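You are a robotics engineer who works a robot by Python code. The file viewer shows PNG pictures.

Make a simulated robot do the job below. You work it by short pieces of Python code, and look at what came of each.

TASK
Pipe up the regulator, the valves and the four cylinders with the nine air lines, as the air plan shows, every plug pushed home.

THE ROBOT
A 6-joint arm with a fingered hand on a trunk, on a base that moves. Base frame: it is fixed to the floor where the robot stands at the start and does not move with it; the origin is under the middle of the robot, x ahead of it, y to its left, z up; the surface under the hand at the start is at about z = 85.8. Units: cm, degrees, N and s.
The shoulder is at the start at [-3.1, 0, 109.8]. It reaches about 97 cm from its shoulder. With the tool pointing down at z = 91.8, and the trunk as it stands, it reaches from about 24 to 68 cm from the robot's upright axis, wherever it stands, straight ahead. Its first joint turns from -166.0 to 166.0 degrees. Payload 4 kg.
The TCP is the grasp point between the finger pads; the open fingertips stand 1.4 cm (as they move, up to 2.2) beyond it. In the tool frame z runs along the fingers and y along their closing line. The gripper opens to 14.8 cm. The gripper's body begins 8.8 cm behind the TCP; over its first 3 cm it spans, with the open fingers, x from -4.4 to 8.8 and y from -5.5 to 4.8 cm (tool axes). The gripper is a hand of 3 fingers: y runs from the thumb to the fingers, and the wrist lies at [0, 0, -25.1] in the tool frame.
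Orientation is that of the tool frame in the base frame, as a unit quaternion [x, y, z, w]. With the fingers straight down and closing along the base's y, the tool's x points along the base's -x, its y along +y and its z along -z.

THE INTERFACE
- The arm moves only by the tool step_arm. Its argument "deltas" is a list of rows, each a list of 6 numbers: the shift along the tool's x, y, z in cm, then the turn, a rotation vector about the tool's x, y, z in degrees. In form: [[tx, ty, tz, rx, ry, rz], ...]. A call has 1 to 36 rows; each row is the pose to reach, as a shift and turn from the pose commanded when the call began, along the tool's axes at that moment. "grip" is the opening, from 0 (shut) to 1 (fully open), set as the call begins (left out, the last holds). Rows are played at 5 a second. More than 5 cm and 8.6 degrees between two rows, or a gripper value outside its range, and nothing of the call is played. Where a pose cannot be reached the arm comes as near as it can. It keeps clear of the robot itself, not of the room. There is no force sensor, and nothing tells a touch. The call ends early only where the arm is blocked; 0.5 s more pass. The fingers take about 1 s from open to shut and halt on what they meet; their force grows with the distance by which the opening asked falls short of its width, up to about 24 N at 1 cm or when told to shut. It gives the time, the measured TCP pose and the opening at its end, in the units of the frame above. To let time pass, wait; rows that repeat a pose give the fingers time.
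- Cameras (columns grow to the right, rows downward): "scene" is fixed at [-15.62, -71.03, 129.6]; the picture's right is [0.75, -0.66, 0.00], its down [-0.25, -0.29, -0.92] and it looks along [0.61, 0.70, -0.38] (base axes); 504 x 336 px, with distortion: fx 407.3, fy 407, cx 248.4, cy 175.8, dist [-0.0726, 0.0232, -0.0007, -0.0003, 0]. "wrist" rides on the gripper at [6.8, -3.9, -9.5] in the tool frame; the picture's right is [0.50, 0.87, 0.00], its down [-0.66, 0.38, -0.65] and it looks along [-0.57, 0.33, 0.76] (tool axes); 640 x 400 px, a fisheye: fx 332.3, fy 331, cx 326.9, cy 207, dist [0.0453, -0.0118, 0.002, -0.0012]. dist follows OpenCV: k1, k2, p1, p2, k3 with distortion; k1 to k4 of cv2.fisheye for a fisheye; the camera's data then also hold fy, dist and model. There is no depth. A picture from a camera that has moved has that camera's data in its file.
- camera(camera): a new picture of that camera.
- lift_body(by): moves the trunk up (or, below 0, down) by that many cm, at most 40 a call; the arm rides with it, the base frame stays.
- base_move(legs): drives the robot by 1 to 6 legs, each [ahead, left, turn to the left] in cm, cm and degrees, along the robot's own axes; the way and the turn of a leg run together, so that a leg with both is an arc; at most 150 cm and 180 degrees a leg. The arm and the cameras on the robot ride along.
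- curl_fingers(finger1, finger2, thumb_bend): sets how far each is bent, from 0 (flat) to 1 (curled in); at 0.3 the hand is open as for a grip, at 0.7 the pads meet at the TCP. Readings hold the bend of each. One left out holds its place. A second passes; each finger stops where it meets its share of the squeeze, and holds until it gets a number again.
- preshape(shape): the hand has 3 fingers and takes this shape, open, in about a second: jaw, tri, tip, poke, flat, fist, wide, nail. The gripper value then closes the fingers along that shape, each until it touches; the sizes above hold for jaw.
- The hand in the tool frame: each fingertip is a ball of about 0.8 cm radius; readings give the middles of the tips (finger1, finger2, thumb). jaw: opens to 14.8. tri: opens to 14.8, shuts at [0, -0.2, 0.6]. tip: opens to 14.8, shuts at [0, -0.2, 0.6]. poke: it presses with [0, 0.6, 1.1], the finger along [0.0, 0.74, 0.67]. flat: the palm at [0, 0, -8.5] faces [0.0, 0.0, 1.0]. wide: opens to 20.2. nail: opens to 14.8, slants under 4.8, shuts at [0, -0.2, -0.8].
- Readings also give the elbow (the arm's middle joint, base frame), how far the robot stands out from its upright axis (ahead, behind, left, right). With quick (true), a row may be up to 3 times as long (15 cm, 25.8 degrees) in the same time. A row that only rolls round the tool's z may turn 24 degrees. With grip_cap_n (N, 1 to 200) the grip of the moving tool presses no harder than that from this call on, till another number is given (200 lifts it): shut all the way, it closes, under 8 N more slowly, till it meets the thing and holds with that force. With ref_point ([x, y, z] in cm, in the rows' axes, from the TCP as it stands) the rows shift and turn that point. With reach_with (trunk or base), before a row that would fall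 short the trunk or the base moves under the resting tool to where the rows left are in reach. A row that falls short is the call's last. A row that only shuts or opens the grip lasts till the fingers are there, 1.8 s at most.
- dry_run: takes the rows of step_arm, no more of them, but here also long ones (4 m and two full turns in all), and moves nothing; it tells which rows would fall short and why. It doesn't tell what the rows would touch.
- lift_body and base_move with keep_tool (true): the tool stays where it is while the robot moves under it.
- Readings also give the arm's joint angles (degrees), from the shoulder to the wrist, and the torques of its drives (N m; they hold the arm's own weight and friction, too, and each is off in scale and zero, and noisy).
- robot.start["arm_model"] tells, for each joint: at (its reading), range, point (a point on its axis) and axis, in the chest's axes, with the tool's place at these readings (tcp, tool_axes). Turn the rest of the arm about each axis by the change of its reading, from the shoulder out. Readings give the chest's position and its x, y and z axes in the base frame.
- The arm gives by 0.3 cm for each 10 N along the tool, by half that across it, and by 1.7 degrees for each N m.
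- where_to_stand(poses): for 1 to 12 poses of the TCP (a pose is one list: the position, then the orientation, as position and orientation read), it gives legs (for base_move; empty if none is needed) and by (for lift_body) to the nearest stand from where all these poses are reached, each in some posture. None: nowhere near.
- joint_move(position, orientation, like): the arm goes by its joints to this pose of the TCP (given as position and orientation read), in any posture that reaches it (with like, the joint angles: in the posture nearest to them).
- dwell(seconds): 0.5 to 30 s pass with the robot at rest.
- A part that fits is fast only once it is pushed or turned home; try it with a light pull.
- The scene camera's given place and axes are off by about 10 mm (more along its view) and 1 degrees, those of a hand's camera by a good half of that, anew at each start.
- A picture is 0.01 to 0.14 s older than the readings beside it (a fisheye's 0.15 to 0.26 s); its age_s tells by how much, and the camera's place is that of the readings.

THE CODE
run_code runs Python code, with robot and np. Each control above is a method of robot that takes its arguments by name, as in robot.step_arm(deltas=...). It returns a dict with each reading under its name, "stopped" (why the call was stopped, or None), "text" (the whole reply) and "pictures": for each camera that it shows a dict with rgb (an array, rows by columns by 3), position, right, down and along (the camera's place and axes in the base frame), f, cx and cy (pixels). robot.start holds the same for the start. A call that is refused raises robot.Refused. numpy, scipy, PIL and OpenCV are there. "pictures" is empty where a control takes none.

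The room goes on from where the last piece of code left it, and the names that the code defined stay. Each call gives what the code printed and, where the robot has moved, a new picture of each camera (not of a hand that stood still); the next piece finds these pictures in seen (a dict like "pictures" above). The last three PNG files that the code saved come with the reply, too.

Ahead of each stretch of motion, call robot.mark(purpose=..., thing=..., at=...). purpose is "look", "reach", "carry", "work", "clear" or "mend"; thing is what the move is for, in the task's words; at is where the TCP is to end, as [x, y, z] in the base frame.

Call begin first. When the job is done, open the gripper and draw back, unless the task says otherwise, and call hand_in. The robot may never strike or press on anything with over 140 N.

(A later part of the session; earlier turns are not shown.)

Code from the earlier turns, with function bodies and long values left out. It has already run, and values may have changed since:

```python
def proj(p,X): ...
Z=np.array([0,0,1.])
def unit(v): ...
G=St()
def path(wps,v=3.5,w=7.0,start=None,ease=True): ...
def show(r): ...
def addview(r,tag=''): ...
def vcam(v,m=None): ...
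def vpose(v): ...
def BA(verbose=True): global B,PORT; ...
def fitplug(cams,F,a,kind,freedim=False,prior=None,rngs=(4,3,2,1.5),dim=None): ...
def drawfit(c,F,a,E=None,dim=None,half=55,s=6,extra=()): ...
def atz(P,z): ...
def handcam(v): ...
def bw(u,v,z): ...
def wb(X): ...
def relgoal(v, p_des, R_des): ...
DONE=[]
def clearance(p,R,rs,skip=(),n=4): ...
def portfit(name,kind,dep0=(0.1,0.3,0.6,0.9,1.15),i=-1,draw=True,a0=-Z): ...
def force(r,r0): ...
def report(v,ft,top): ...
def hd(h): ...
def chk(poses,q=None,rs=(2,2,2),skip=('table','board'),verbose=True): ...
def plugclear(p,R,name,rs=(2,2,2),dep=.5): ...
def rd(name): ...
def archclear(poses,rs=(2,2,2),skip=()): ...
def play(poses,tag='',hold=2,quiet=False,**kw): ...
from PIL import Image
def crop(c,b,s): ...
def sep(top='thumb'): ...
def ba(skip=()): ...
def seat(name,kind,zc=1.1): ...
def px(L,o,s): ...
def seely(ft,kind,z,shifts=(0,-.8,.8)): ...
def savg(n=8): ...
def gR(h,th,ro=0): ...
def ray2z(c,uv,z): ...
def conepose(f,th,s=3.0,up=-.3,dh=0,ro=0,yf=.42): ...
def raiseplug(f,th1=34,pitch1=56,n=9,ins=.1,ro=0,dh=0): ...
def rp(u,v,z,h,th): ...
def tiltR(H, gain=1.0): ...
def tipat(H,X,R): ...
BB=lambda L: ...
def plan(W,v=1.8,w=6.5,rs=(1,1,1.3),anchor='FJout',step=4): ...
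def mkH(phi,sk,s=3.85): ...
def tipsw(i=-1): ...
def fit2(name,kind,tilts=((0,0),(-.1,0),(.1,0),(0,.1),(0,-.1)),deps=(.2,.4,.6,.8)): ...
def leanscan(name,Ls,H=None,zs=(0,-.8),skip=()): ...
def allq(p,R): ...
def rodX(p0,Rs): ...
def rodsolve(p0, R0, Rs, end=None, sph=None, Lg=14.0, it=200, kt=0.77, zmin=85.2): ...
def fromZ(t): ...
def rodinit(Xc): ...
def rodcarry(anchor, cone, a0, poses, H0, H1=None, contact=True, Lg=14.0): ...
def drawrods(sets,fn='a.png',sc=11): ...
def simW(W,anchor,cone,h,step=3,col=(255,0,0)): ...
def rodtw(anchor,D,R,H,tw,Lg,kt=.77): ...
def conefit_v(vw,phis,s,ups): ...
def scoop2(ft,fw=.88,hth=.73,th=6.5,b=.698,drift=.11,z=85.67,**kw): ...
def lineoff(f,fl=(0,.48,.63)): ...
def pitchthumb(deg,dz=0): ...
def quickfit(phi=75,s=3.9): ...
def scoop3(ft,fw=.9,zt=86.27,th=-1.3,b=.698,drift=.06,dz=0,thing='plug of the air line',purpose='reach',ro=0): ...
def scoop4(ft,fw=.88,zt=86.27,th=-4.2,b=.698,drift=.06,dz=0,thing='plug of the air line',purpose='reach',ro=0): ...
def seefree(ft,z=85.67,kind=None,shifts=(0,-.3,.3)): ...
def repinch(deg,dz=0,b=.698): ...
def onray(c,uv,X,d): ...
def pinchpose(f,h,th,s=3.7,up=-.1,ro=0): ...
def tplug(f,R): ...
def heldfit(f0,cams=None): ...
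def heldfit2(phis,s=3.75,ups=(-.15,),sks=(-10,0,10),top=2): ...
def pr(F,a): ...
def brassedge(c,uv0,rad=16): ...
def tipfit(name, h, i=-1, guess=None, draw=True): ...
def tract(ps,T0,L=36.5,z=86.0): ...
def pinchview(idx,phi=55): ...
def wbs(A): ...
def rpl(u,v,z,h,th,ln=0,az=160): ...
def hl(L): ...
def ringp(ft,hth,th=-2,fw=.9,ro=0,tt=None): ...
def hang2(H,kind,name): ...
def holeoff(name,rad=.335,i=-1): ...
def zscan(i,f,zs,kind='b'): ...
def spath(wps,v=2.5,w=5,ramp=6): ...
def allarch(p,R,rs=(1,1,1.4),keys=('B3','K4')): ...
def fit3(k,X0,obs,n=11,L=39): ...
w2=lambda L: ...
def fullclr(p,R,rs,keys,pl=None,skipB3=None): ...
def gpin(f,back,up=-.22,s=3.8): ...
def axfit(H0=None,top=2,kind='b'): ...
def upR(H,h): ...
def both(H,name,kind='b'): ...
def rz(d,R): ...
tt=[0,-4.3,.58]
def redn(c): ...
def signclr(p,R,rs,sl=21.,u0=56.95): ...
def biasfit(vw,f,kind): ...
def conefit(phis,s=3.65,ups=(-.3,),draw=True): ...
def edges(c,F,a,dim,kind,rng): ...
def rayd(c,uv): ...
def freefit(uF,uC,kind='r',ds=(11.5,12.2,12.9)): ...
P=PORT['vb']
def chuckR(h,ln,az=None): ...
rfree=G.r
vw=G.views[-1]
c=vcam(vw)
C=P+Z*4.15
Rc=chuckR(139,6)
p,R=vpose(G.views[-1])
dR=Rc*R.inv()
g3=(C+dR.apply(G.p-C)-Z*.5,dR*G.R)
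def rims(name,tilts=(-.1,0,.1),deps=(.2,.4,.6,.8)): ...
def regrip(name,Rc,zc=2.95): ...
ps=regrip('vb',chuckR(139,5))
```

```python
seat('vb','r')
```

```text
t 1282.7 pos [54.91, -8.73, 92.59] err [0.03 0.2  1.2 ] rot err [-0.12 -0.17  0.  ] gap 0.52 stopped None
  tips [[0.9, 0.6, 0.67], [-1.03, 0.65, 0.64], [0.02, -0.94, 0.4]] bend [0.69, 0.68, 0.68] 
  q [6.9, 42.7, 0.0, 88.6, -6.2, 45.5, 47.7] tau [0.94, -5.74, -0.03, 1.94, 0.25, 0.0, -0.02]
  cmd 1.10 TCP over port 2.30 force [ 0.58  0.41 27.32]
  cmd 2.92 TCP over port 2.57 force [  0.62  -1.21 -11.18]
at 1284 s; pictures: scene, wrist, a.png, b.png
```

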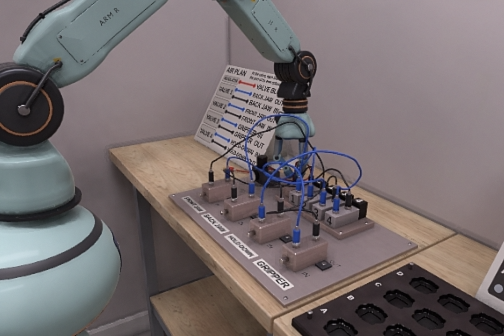

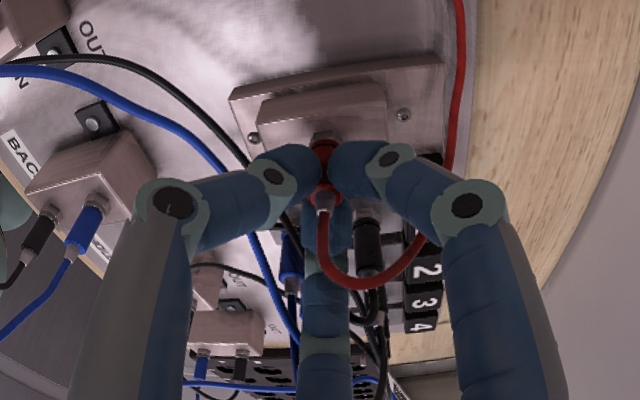

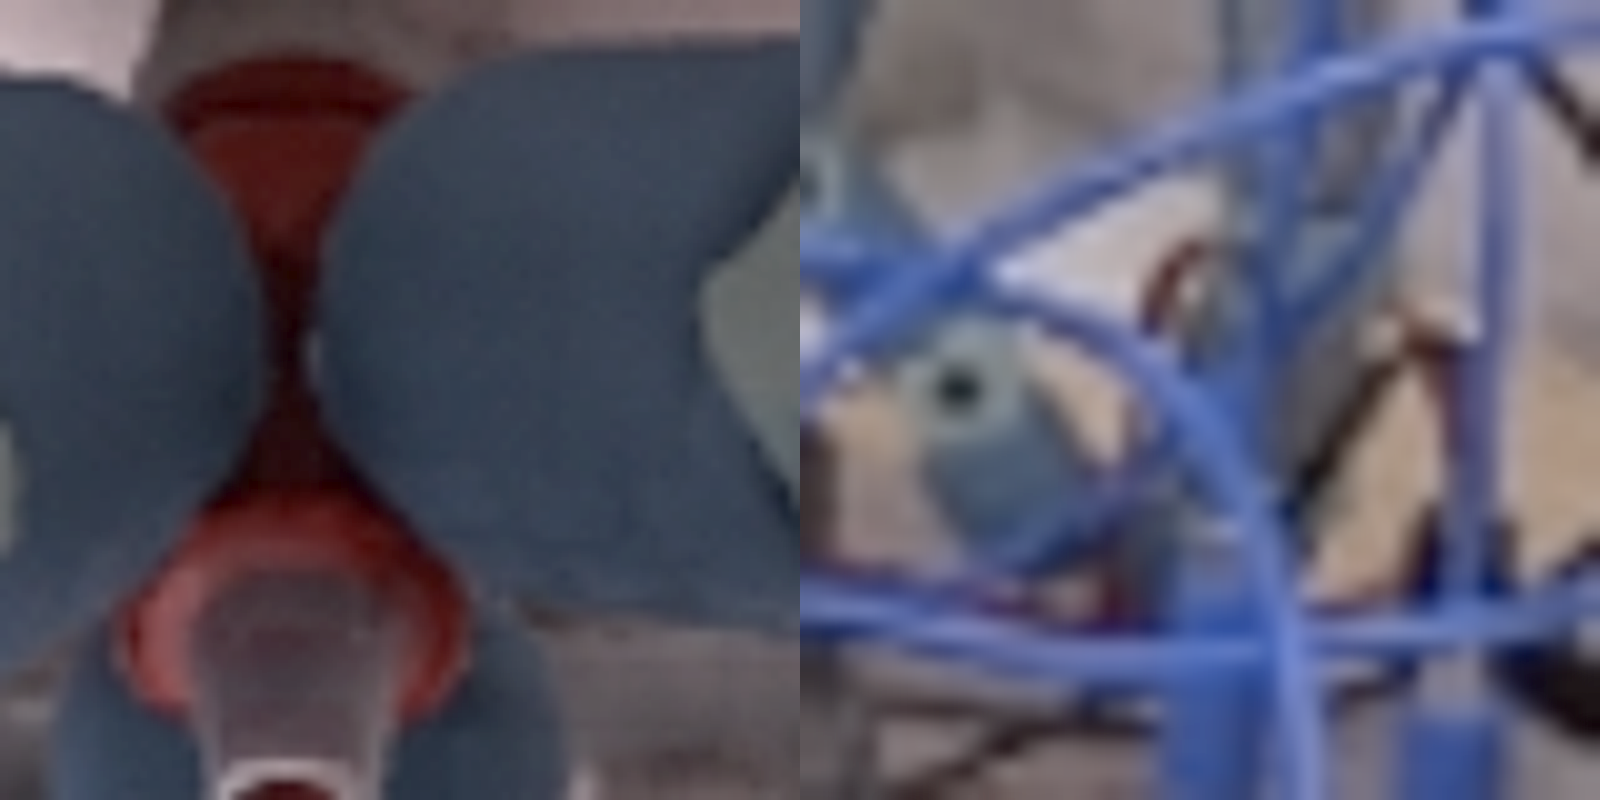

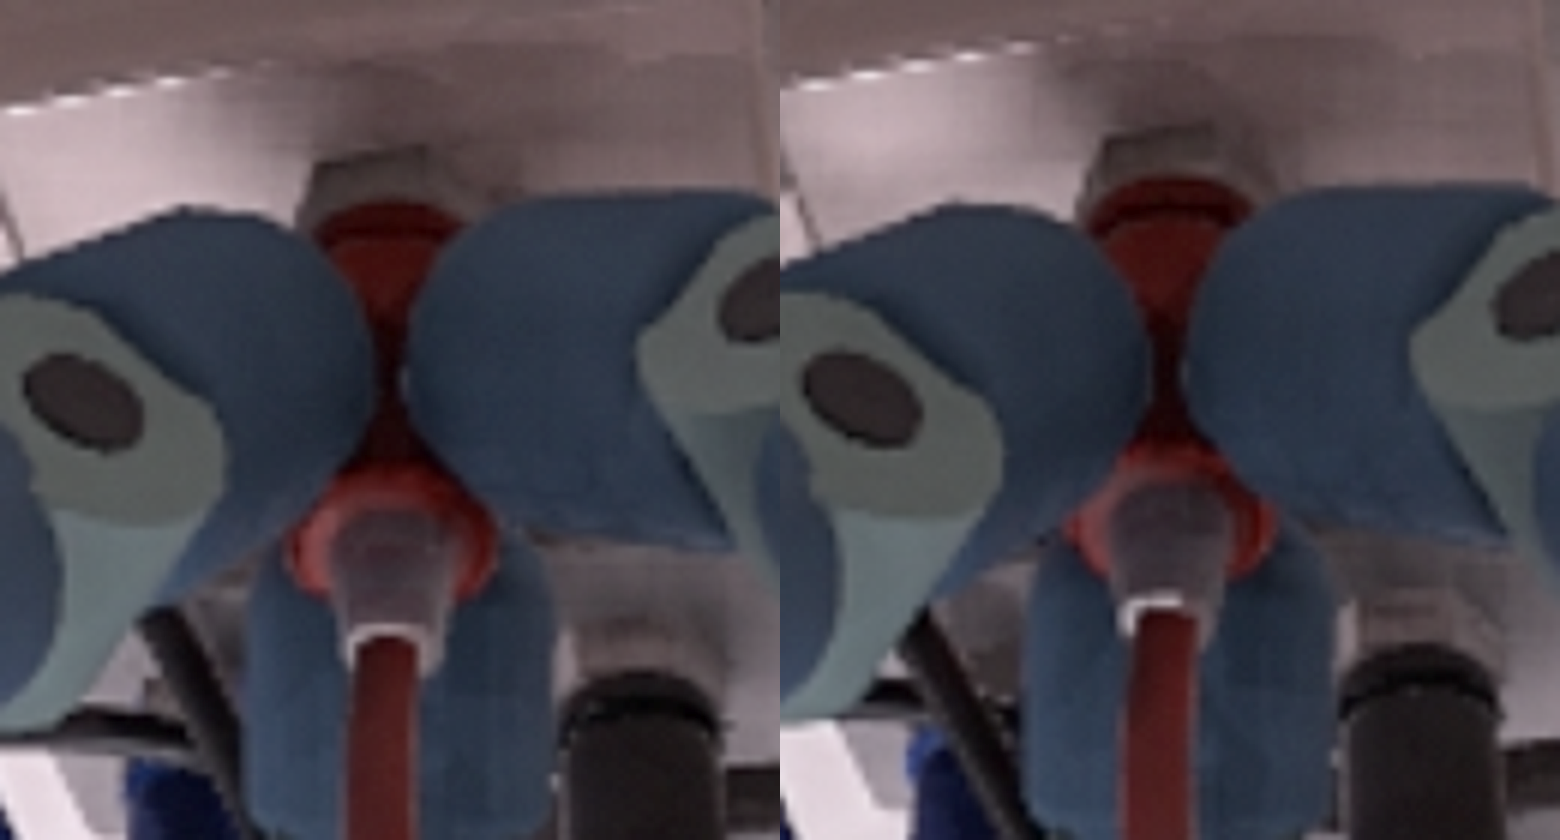

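```python
DONE.append('vb'); D0=list(DONE)
cs=savg(16); Image.fromarray(crop(cs,(200,85,370,215),8)).save('a.png')
Image.fromarray(G.views[-1]['w']['rgb']).resize((1280,800),Image.LANCZOS).save('b.png')
```

```text
at 1284 s; pictures: a.png, b.png
```

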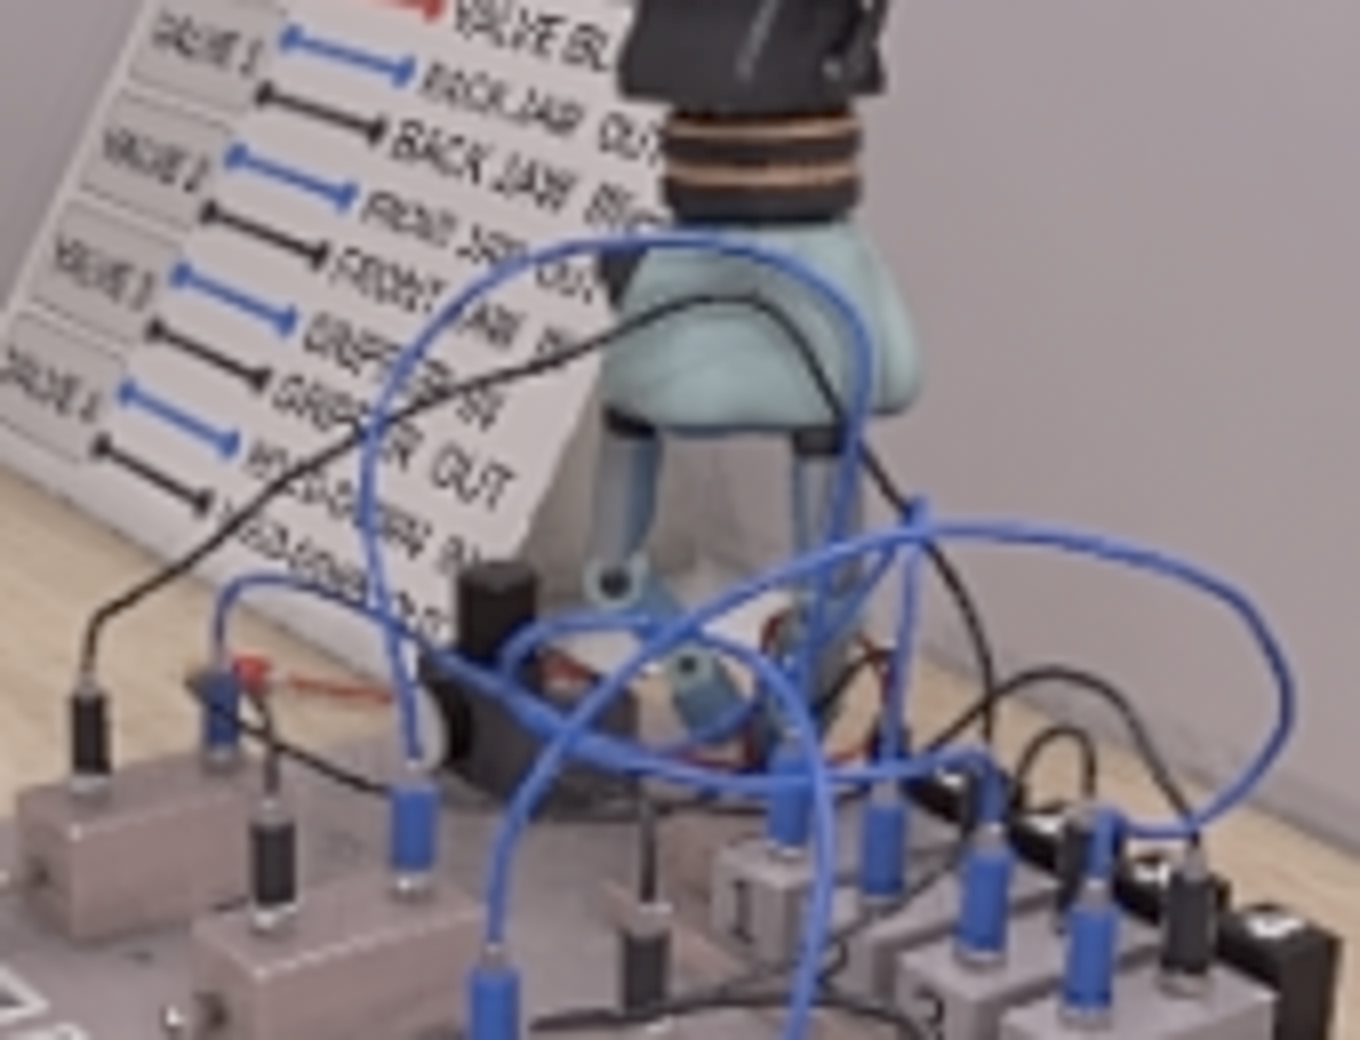

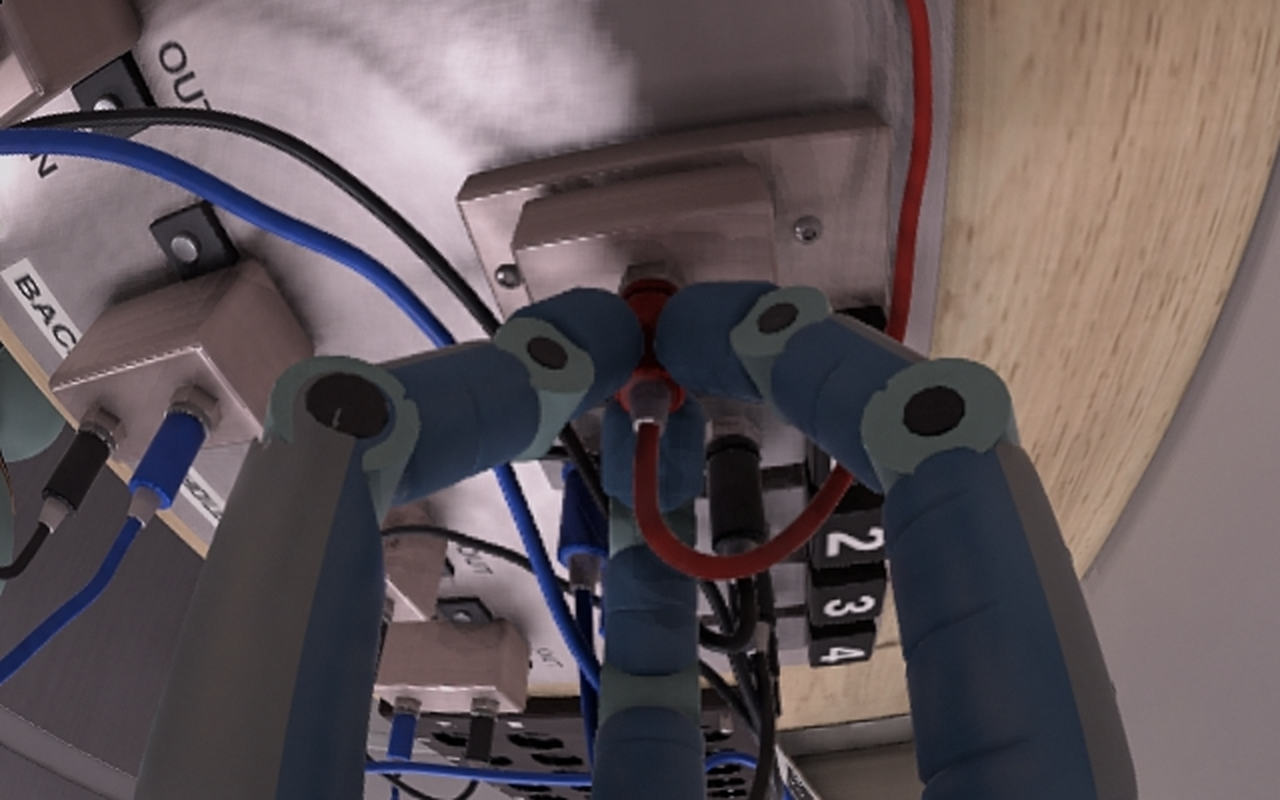

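```python
p0=G.p.copy(); R0=G.R; pa=atz(p0,p0[2]-.3); rfree=G.views[-3]['r']
wp=[(atz(p0,95.8)+bw(.1,.3,0),chuckR(139,12,60)),(atz(p0,99)+bw(.7,.9,0),chuckR(139,14,55)),(atz(p0,102)+bw(3.5,3.2,0),chuckR(139,10,55))]
ps=[(pa,R0)]*3+path(wp,v=1.0,w=3,start=(pa,R0)); chk(ps,skip=('table','board','sign'))
robot.mark(purpose='clear',thing='red air line at the valve block',at=ps[-1][0].tolist())
play(ps,tag='left vb',grip=.17,hold=1); print(force(G.r,rfree))
cs=savg(16); Image.fromarray(crop(cs,(200,85,370,215),8)).save('a.png')
Image.fromarray(G.views[-1]['w']['rgb']).resize((1280,800),Image.LANCZOS).save('b.png')
```

```text
rows 16 end q [ 3. 43.  0. 70. -8. 70. 51.] min margin [157.  75.  99.  58. 153.  45. 119.] min q6 46 max step 4 err 0.02 clear ((0.37, 'f1.2', 'P_vb'), 3)
t 1287.8 pos [58.94, -6.28, 102.19] err [0.07 0.07 0.19] rot err [ 0.18  0.12 -0.05] gap 2.47 stopped None
  tips [[1.74, 0.98, 0.58], [-1.81, 1.07, 0.66], [0.04, -1.99, 0.65]] bend [0.64, 0.63, 0.63] 
  q [3.0, 43.6, 0.0, 68.8, -7.5, 70.3, 50.6] tau [0.57, -23.77, -0.18, -6.82, -0.08, 0.06, 0.0]
[-0.07 -0.58 -3.97]
at 1288 s; pictures: scene, wrist, a.png, b.png
```

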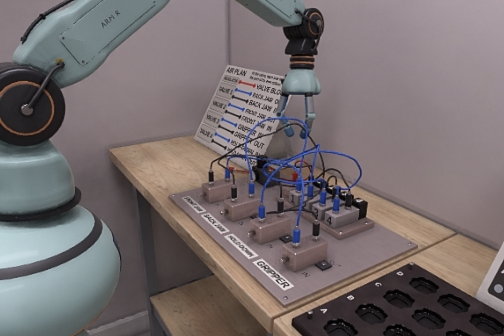

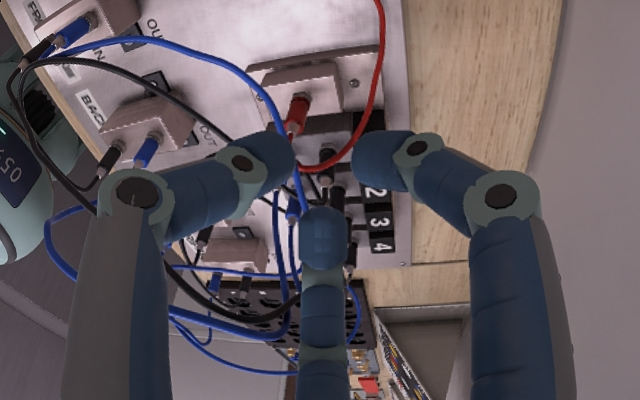

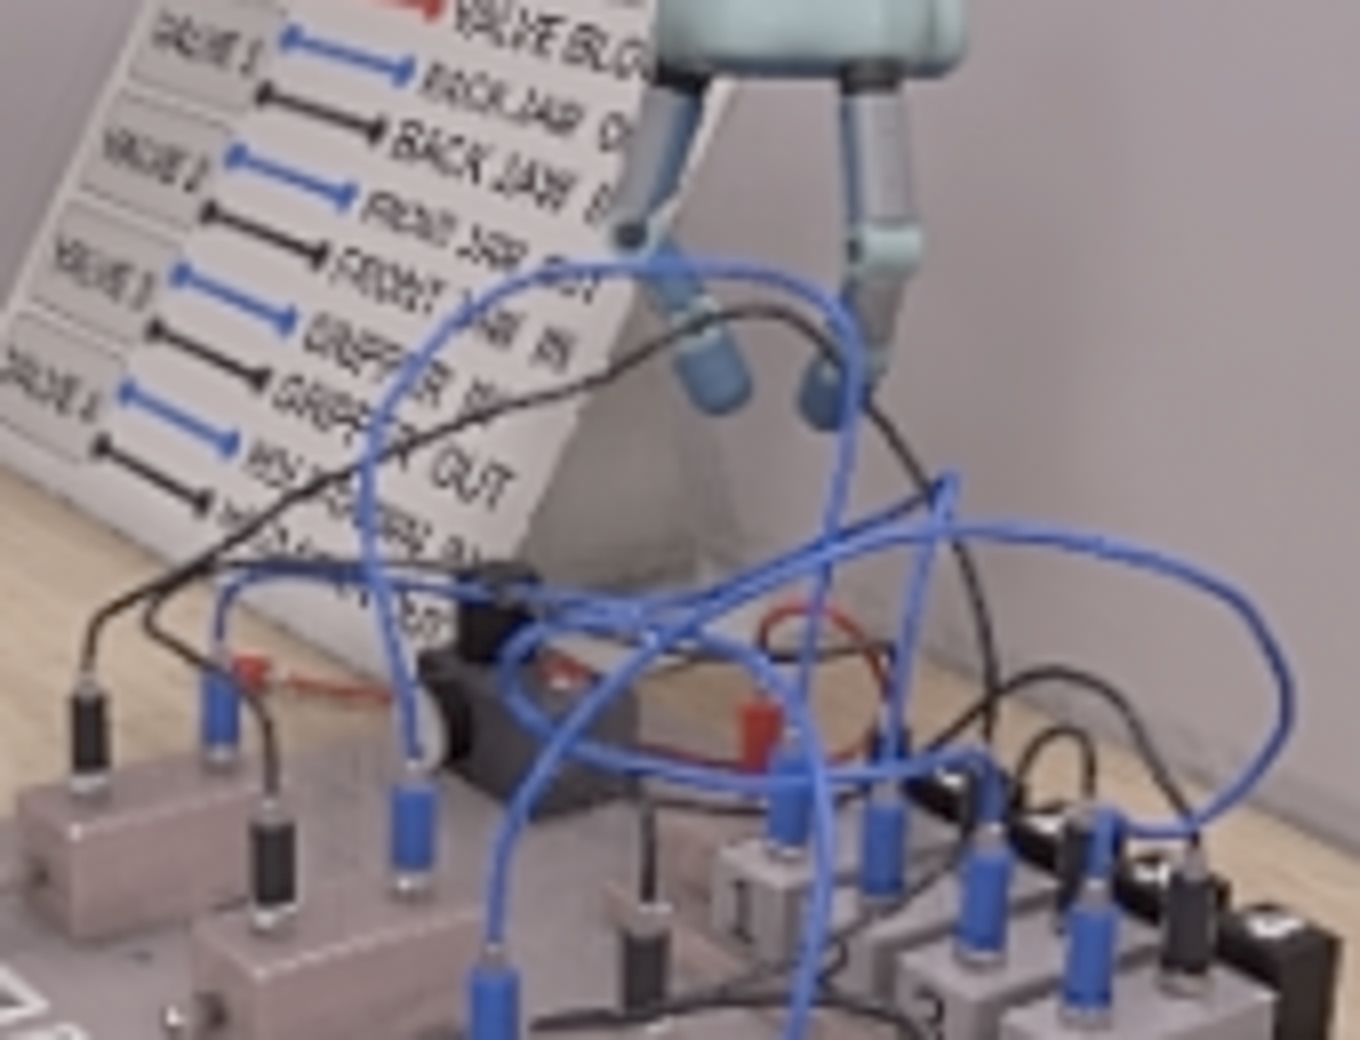

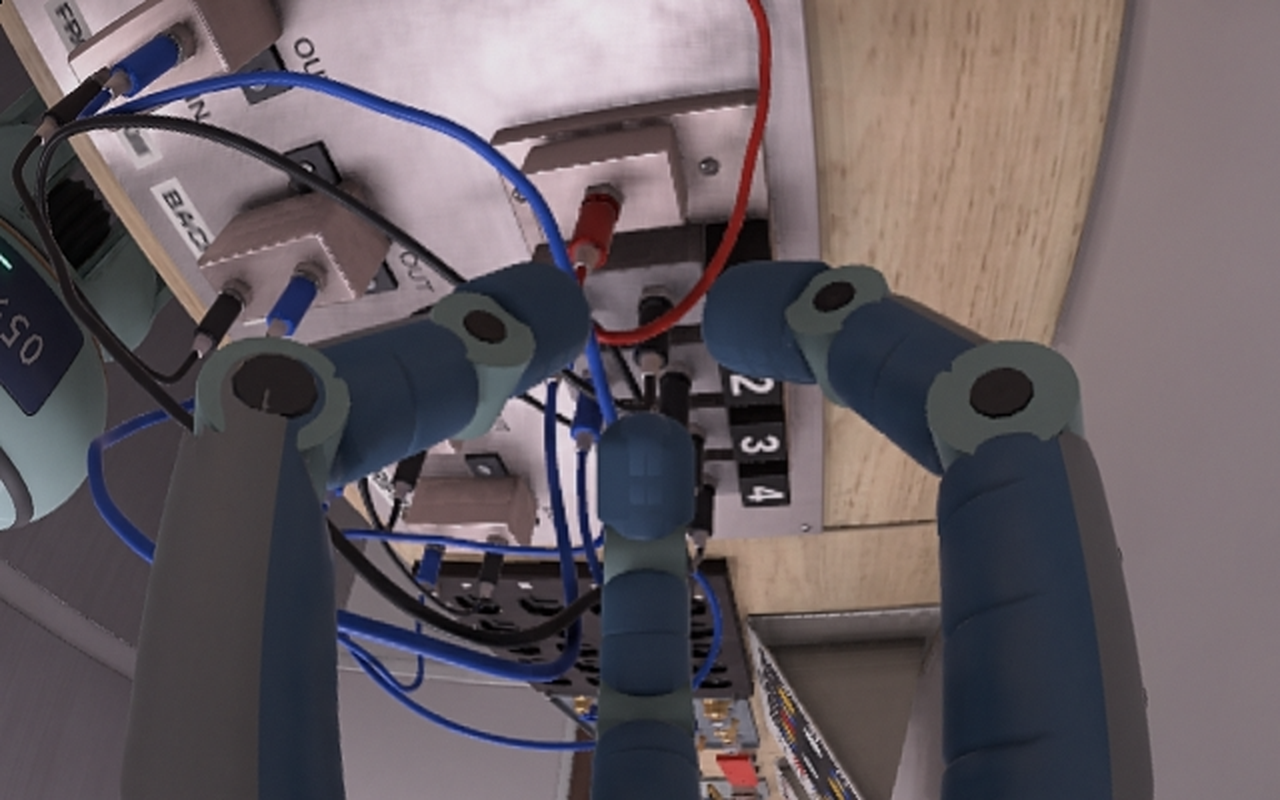

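```python
Image.fromarray(crop(cs,(215,155,265,185),24)).save('a.png')
for q,z in [((243,668),85.66),((275,682),85.66),((300,686),85.5),((385,695),85.4)]: print(wb(ray2z(cs,px([q],(200,85),8)[0],z)))
```

```text
[52.92 27.65 85.66]
[53.2  25.75 85.66]
[53.99 25.27 85.5 ]
[56.33 23.05 85.4 ]
at 1288 s; pictures: a.png
```

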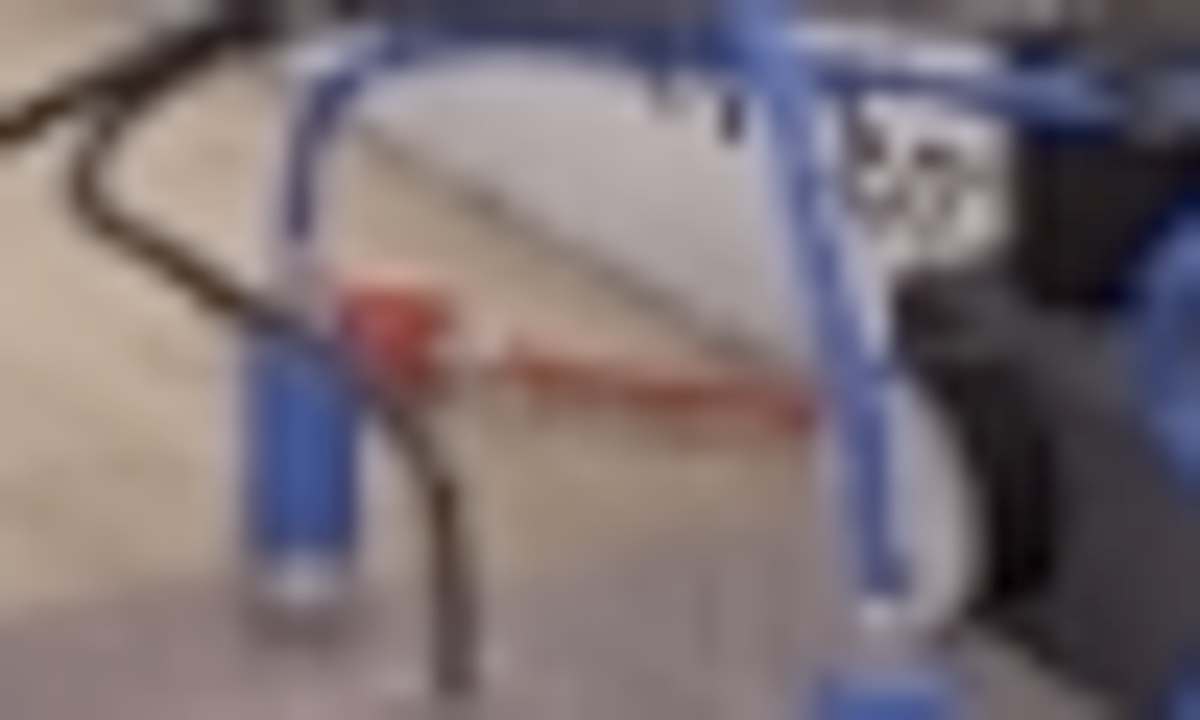

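```python
RE=gR(118,-1,-6); print(wb(RE.apply(Z)))
wp=[(bw(60.3,8,105),chuckR(136,6,55)),(bw(56,17,104),gR(128,0,0)),(bw(52.5,24.5,94),RE)]
ps=path(wp,v=2.5,w=6); chk(ps,skip=('table','board','sign')); print(min(signclr(p,R,(2.1,2.1,2.1),26) for p,R in ps),archclear(ps[2:],skip=('B3','B4'))[:2])
robot.mark(purpose='reach',thing='free plug of the red air line',at=ps[-1][0].tolist())
play(ps,tag='red look2',hold=1,quiet=True)
r=robot.curl_fingers(finger1=.66,finger2=.66,thumb_bend=.513); G.r=r; addview(r,'red look2'); show(r)
Image.fromarray(G.views[-1]['w']['rgb']).resize((1280,800),Image.LANCZOS).save('b.png')
```

```text
[ 0.1   0.03 -0.99]
rows 13 end q [-16.  40.   0.  91.  -3.  39.  89.] min margin [148.  75.  99.  56. 157.  42.  83.] min q6 39 max step 4 err 0.02 clear ((5.16, 'f2.1', 'knob'), 11)
(4.2, 'f1.1') [(3.8, 'f2.1', 'B1', 0), (4.1, 'f2.1', 'K2', 0)]
t 1291.8 pos [55.77, 15.72, 94.15] err [-0.07  0.27  0.15] rot err [0.07 0.37 0.16] gap 3.72 stopped None
  tips [[1.29, 0.78, 0.59], [-1.29, 0.76, 0.57], [-0.04, -4.34, 0.59]] bend [0.66, 0.66, 0.51] 
  q [-15.7, 40.3, 0.0, 90.5, -2.6, 39.4, 88.9] tau [-0.34, -21.96, -0.13, -5.94, -0.03, -0.15, 0.01]
at 1292 s; pictures: scene, wrist, b.png
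```

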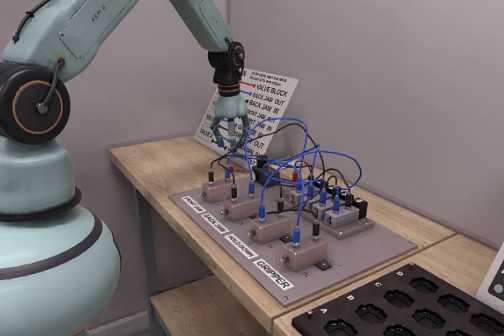

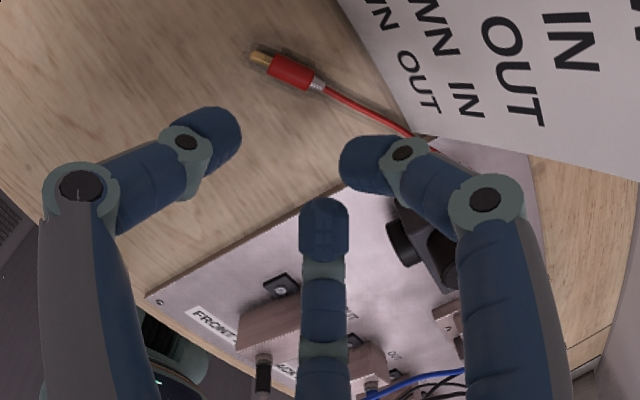

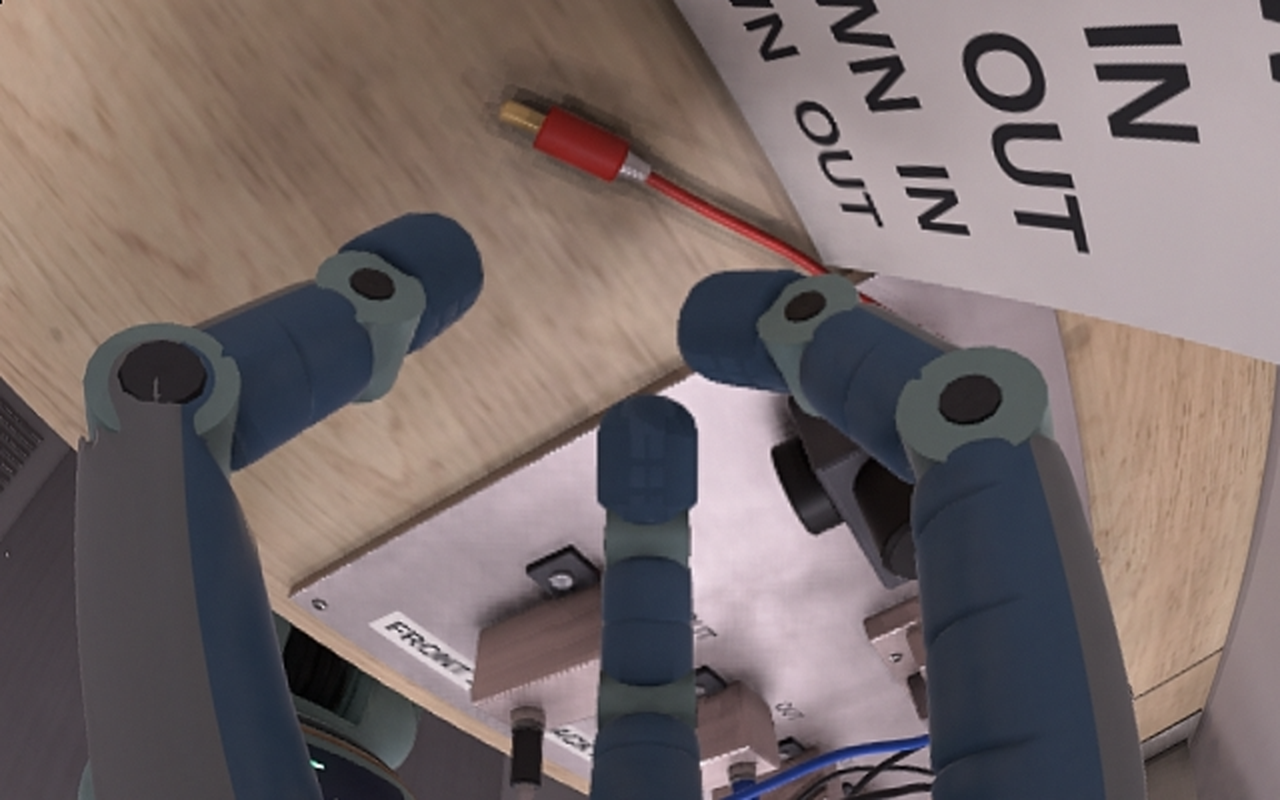

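```python
c=vcam(G.views[-1]); F0=ray2z(c,np.array([271,64.]),85.68); F1=ray2z(c,np.array([323,88.]),85.68)
fr=seely(dict(F=F0,a=unit(F0-F1)),'r',85.68,(0,-.4,.4)); biasfit(G.views[-1],fr,'r')
print('corner',wb(ray2z(c,np.array([411,131.]),85.0)))
for ro in (0,-4,-8):
    p,R=ringp(fr,.6,th=-1,fw=.95,ro=ro,tt=tt); print(ro,wb(p),signclr(p,R,(1.6,1.6,4.3),26),clearance(p,R,(1.6,1.6,4.3),skip=('table','sign'),n=2))
```

```text
lying [52.09 28.45 85.74] heading 119.3 phi 91.9 skew -1.1 | along -4.14 up 7.94 side 0.77 n [63] rms 0.48
[52.07 28.44 85.66] bias [ 0.24 -0.23] sd [0.01 0.01 0.05] rms 0.39 64
corner [56.79 20.17 85.  ]
0 [53.72 25.53 86.99] (0.18, 'f1.0') [(3.09, 'f2.1', 'board'), (4.43, 'f2.0', 'REG')]
-4 [53.68 25.51 86.99] (0.41, 'f1.1') [(2.95, 'f2.1', 'board'), (4.34, 'f2.0', 'REG')]
-8 [53.64 25.49 86.98] (0.59, 'f1.1') [(2.83, 'f2.1', 'board'), (4.28, 'f2.0', 'REG')]
at 1292 s; pictures: a.png
```

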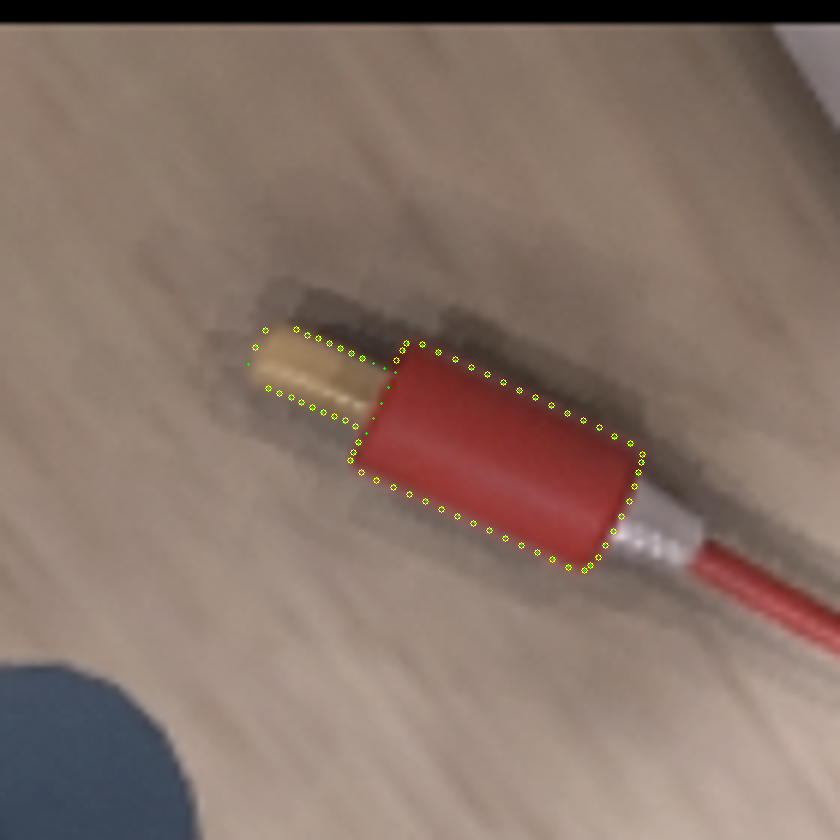

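```python
fr=dict(F=bw(52.07,28.44,85.68),a=hd(119.3)); RO=-5
g=relgoal(G.views[-1],*ringp(fr,1.45,th=-1.0,fw=.95,ro=RO,tt=tt))
ps=path([(g[0]+bw(-.3,0,2.2),g[1]),g],v=1.6,w=4)
robot.mark(purpose='reach',thing='free plug of the red air line',at=g[0].tolist())
play(ps,tag='low',hold=2); fr=seely(fr,'r',85.68,(0,)); fb=biasfit(G.views[-1],fr,'r'); print([wb(t) for t in tipsw()])
print(wb(tipsw()[2]-fr['F'])@wb(fr['a']),(tipsw()[2]-fr['F'])@np.cross(Z,fr['a']))
```

```text
t 1293.5 pos [57.28, 16.14, 87.66] err [ 0.06  0.03 -0.07] rot err [0.16 0.28 0.01] gap 3.74 stopped None
  tips [[1.29, 0.78, 0.59], [-1.29, 0.76, 0.57], [-0.04, -4.34, 0.59]] bend [0.66, 0.66, 0.51] 
  q [-15.9, 49.0, 0.0, 85.3, -3.1, 36.6, 88.7] tau [-0.47, -23.97, 0.07, -5.21, -0.02, -0.21, 0.03]
lying [52.09 28.41 85.7 ] heading 119.4 phi 91.3 skew -0.2 | along -4.16 up 1.43 side -0.18 n [46] rms 0.46
[52.05 28.38 85.62] bias [0.12 0.44] sd [0.03 0.02 0.07] rms 0.60 48
[array([55.3 , 25.43, 87.22]), array([53.05, 24.2 , 87.02]), array([51.66, 29.26, 87.02])]
0.9505079983702113 -0.041020161231367196
at 1294 s; pictures: scene, wrist, a.png
```

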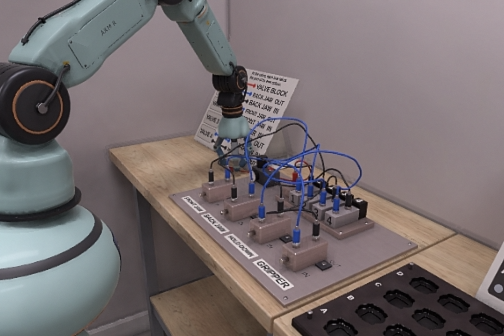

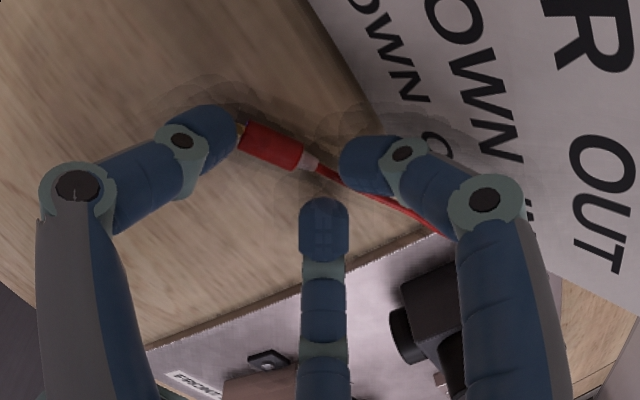

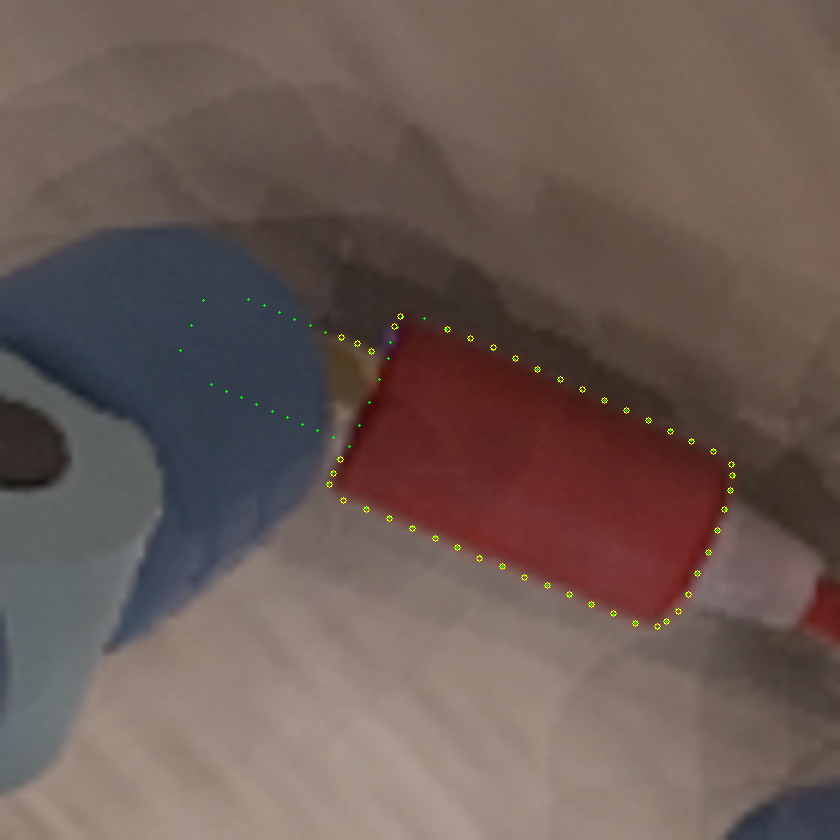

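```python
rfree=G.r; pz=G.p-Z*.86
play([(G.p-Z*.3,G.R),(G.p-Z*.6,G.R),(pz,G.R)],tag='lower',hold=1); print(np.round(tipsw()[:,2],2),force(G.r,rfree))
vw=G.views[-1]; ch=handcam(vw); H0=mkH(80,0,4.0); f=fitplug([ch],H0['F']-Z*.3,H0['a'],'r',rngs=(6,4,3,2,1.5),prior=lambda F,a:np.repeat((F[0]-.02)/.1,3)); print(report(vw,f,'thumb')); Image.fromarray(drawfit(ch,f['F'],f['a'],f['E'][0],None,70,6)).save('a.png')
```

```text
t 1294.4 pos [57.25, 16.19, 86.93] err [0.03 0.08 0.06] rot err [0.28 0.3  0.02] gap 3.75 stopped None
  tips [[1.29, 0.78, 0.59], [-1.29, 0.76, 0.57], [-0.04, -4.34, 0.59]] bend [0.66, 0.66, 0.51] 
  q [-15.9, 49.9, 0.0, 85.1, -3.0, 35.9, 88.6] tau [0.39, -23.36, -0.21, -5.27, -0.05, -0.12, -0.06]
[86.46 86.26 86.26] [-0.15  0.71  0.51]
phi 79.3 skew -1.3 | along -4.22 up -0.18 side 0.03 n [49] rms 0.48
at 1294 s; pictures: scene, wrist, a.png
```

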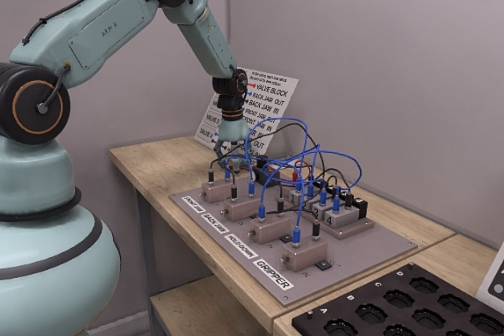

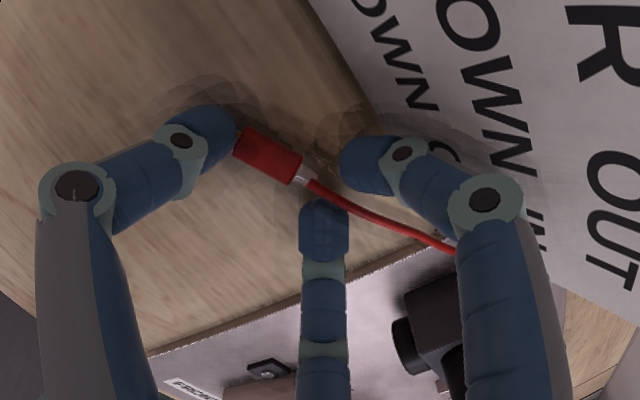

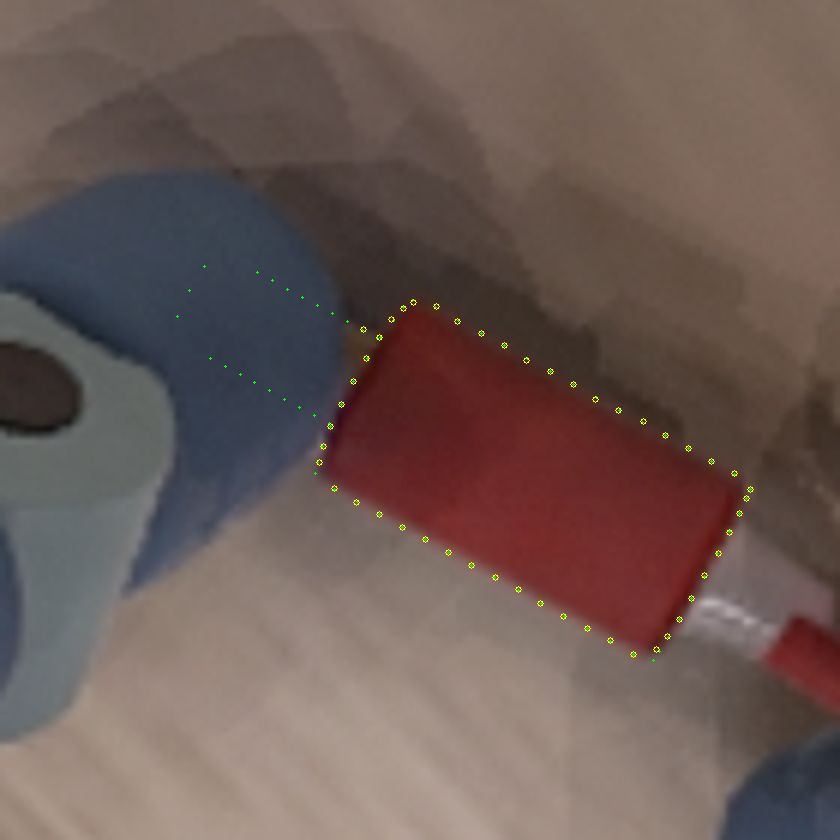

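```python
pz=G.p-Z*.27
play([(pz,G.R)],tag='lower',hold=1); print(np.round(tipsw()[:,2],2),force(G.r,rfree))
vw=G.views[-1]; ch=handcam(vw); H0=mkH(76,0,4.1); f=fitplug([ch],H0['F']-Z*.45,H0['a'],'r',rngs=(6,4,3,2,1.5),prior=lambda F,a:np.repeat((F[0]-.02)/.1,3)); print(report(vw,f,'thumb')); Image.fromarray(drawfit(ch,f['F'],f['a'],f['E'][0],None,70,6)).save('a.png')
```

```text
t 1295.3 pos [57.17, 16.36, 86.7] err [-0.05  0.25  0.1 ] rot err [ 0.38  0.43 -0.11] gap 3.68 stopped None
  tips [[1.29, 0.78, 0.59], [-1.29, 0.76, 0.57], [0.02, -4.19, 0.55]] bend [0.66, 0.66, 0.51] 
  q [-15.8, 50.1, 0.0, 85.0, -2.5, 35.7, 88.2] tau [0.8, -20.69, -0.25, -3.89, -0.34, 0.06, -0.02]
[86.18 85.98 86.05] [-0.48  2.12  4.85]
phi 75.7 skew -0.5 | along -4.07 up -0.74 side -0.03 n [50] rms 0.49
at 1295 s; pictures: scene, wrist, a.png
```

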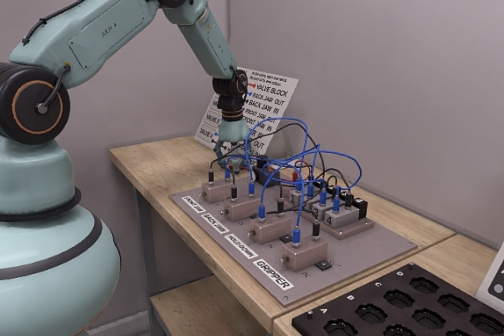

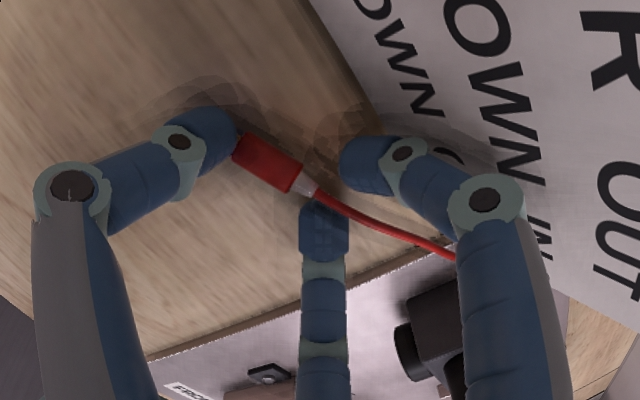

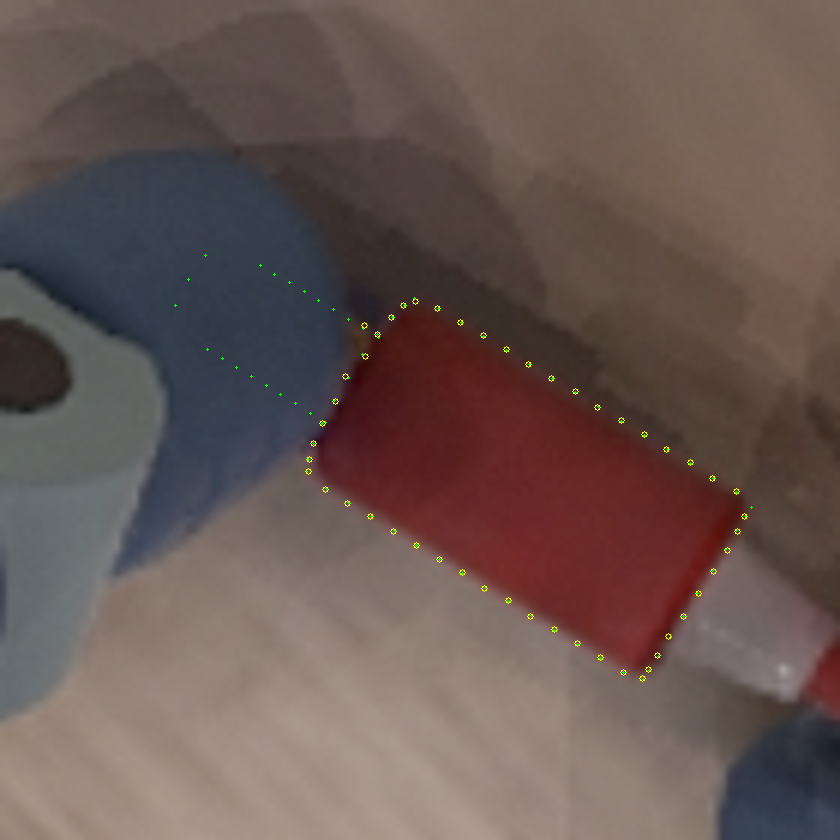

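```python
r=robot.curl_fingers(finger1=.70,finger2=.70); G.r=r; addview(r,'scoop'); show(r); print('sep',sep(),np.round(tipsw()[:,2],2))
Hs=heldfit2((72,80),3.75,(-.5,),sks=(0,)); Image.open('a.png').save('b.png'); pinchview([472,-1],phi=78)
```

```text
t 1296.6 pos [57.25, 16.5, 86.76] err [0.03 0.39 0.16] rot err [0.37 0.43 0.02] gap 3.27 stopped None
  tips [[0.81, 0.39, 0.62], [-0.86, 0.43, 0.64], [-0.01, -4.29, 0.66]] bend [0.69, 0.69, 0.51] 
  q [-15.9, 50.1, 0.0, 85.0, -2.6, 35.7, 88.4] tau [0.89, -20.21, 0.04, -3.8, -0.32, 0.15, -0.04]
sep 1.67 [86.22 86.05 86.06]
phi 78.3 skew -2.5 | along -3.71 up -0.42 side 0.07 n [48] rms 0.63
phi 78.3 skew -2.4 | along -3.71 up -0.42 side 0.07 n [48] rms 0.64
at 1297 s; pictures: scene, wrist, b.png, a.png
```

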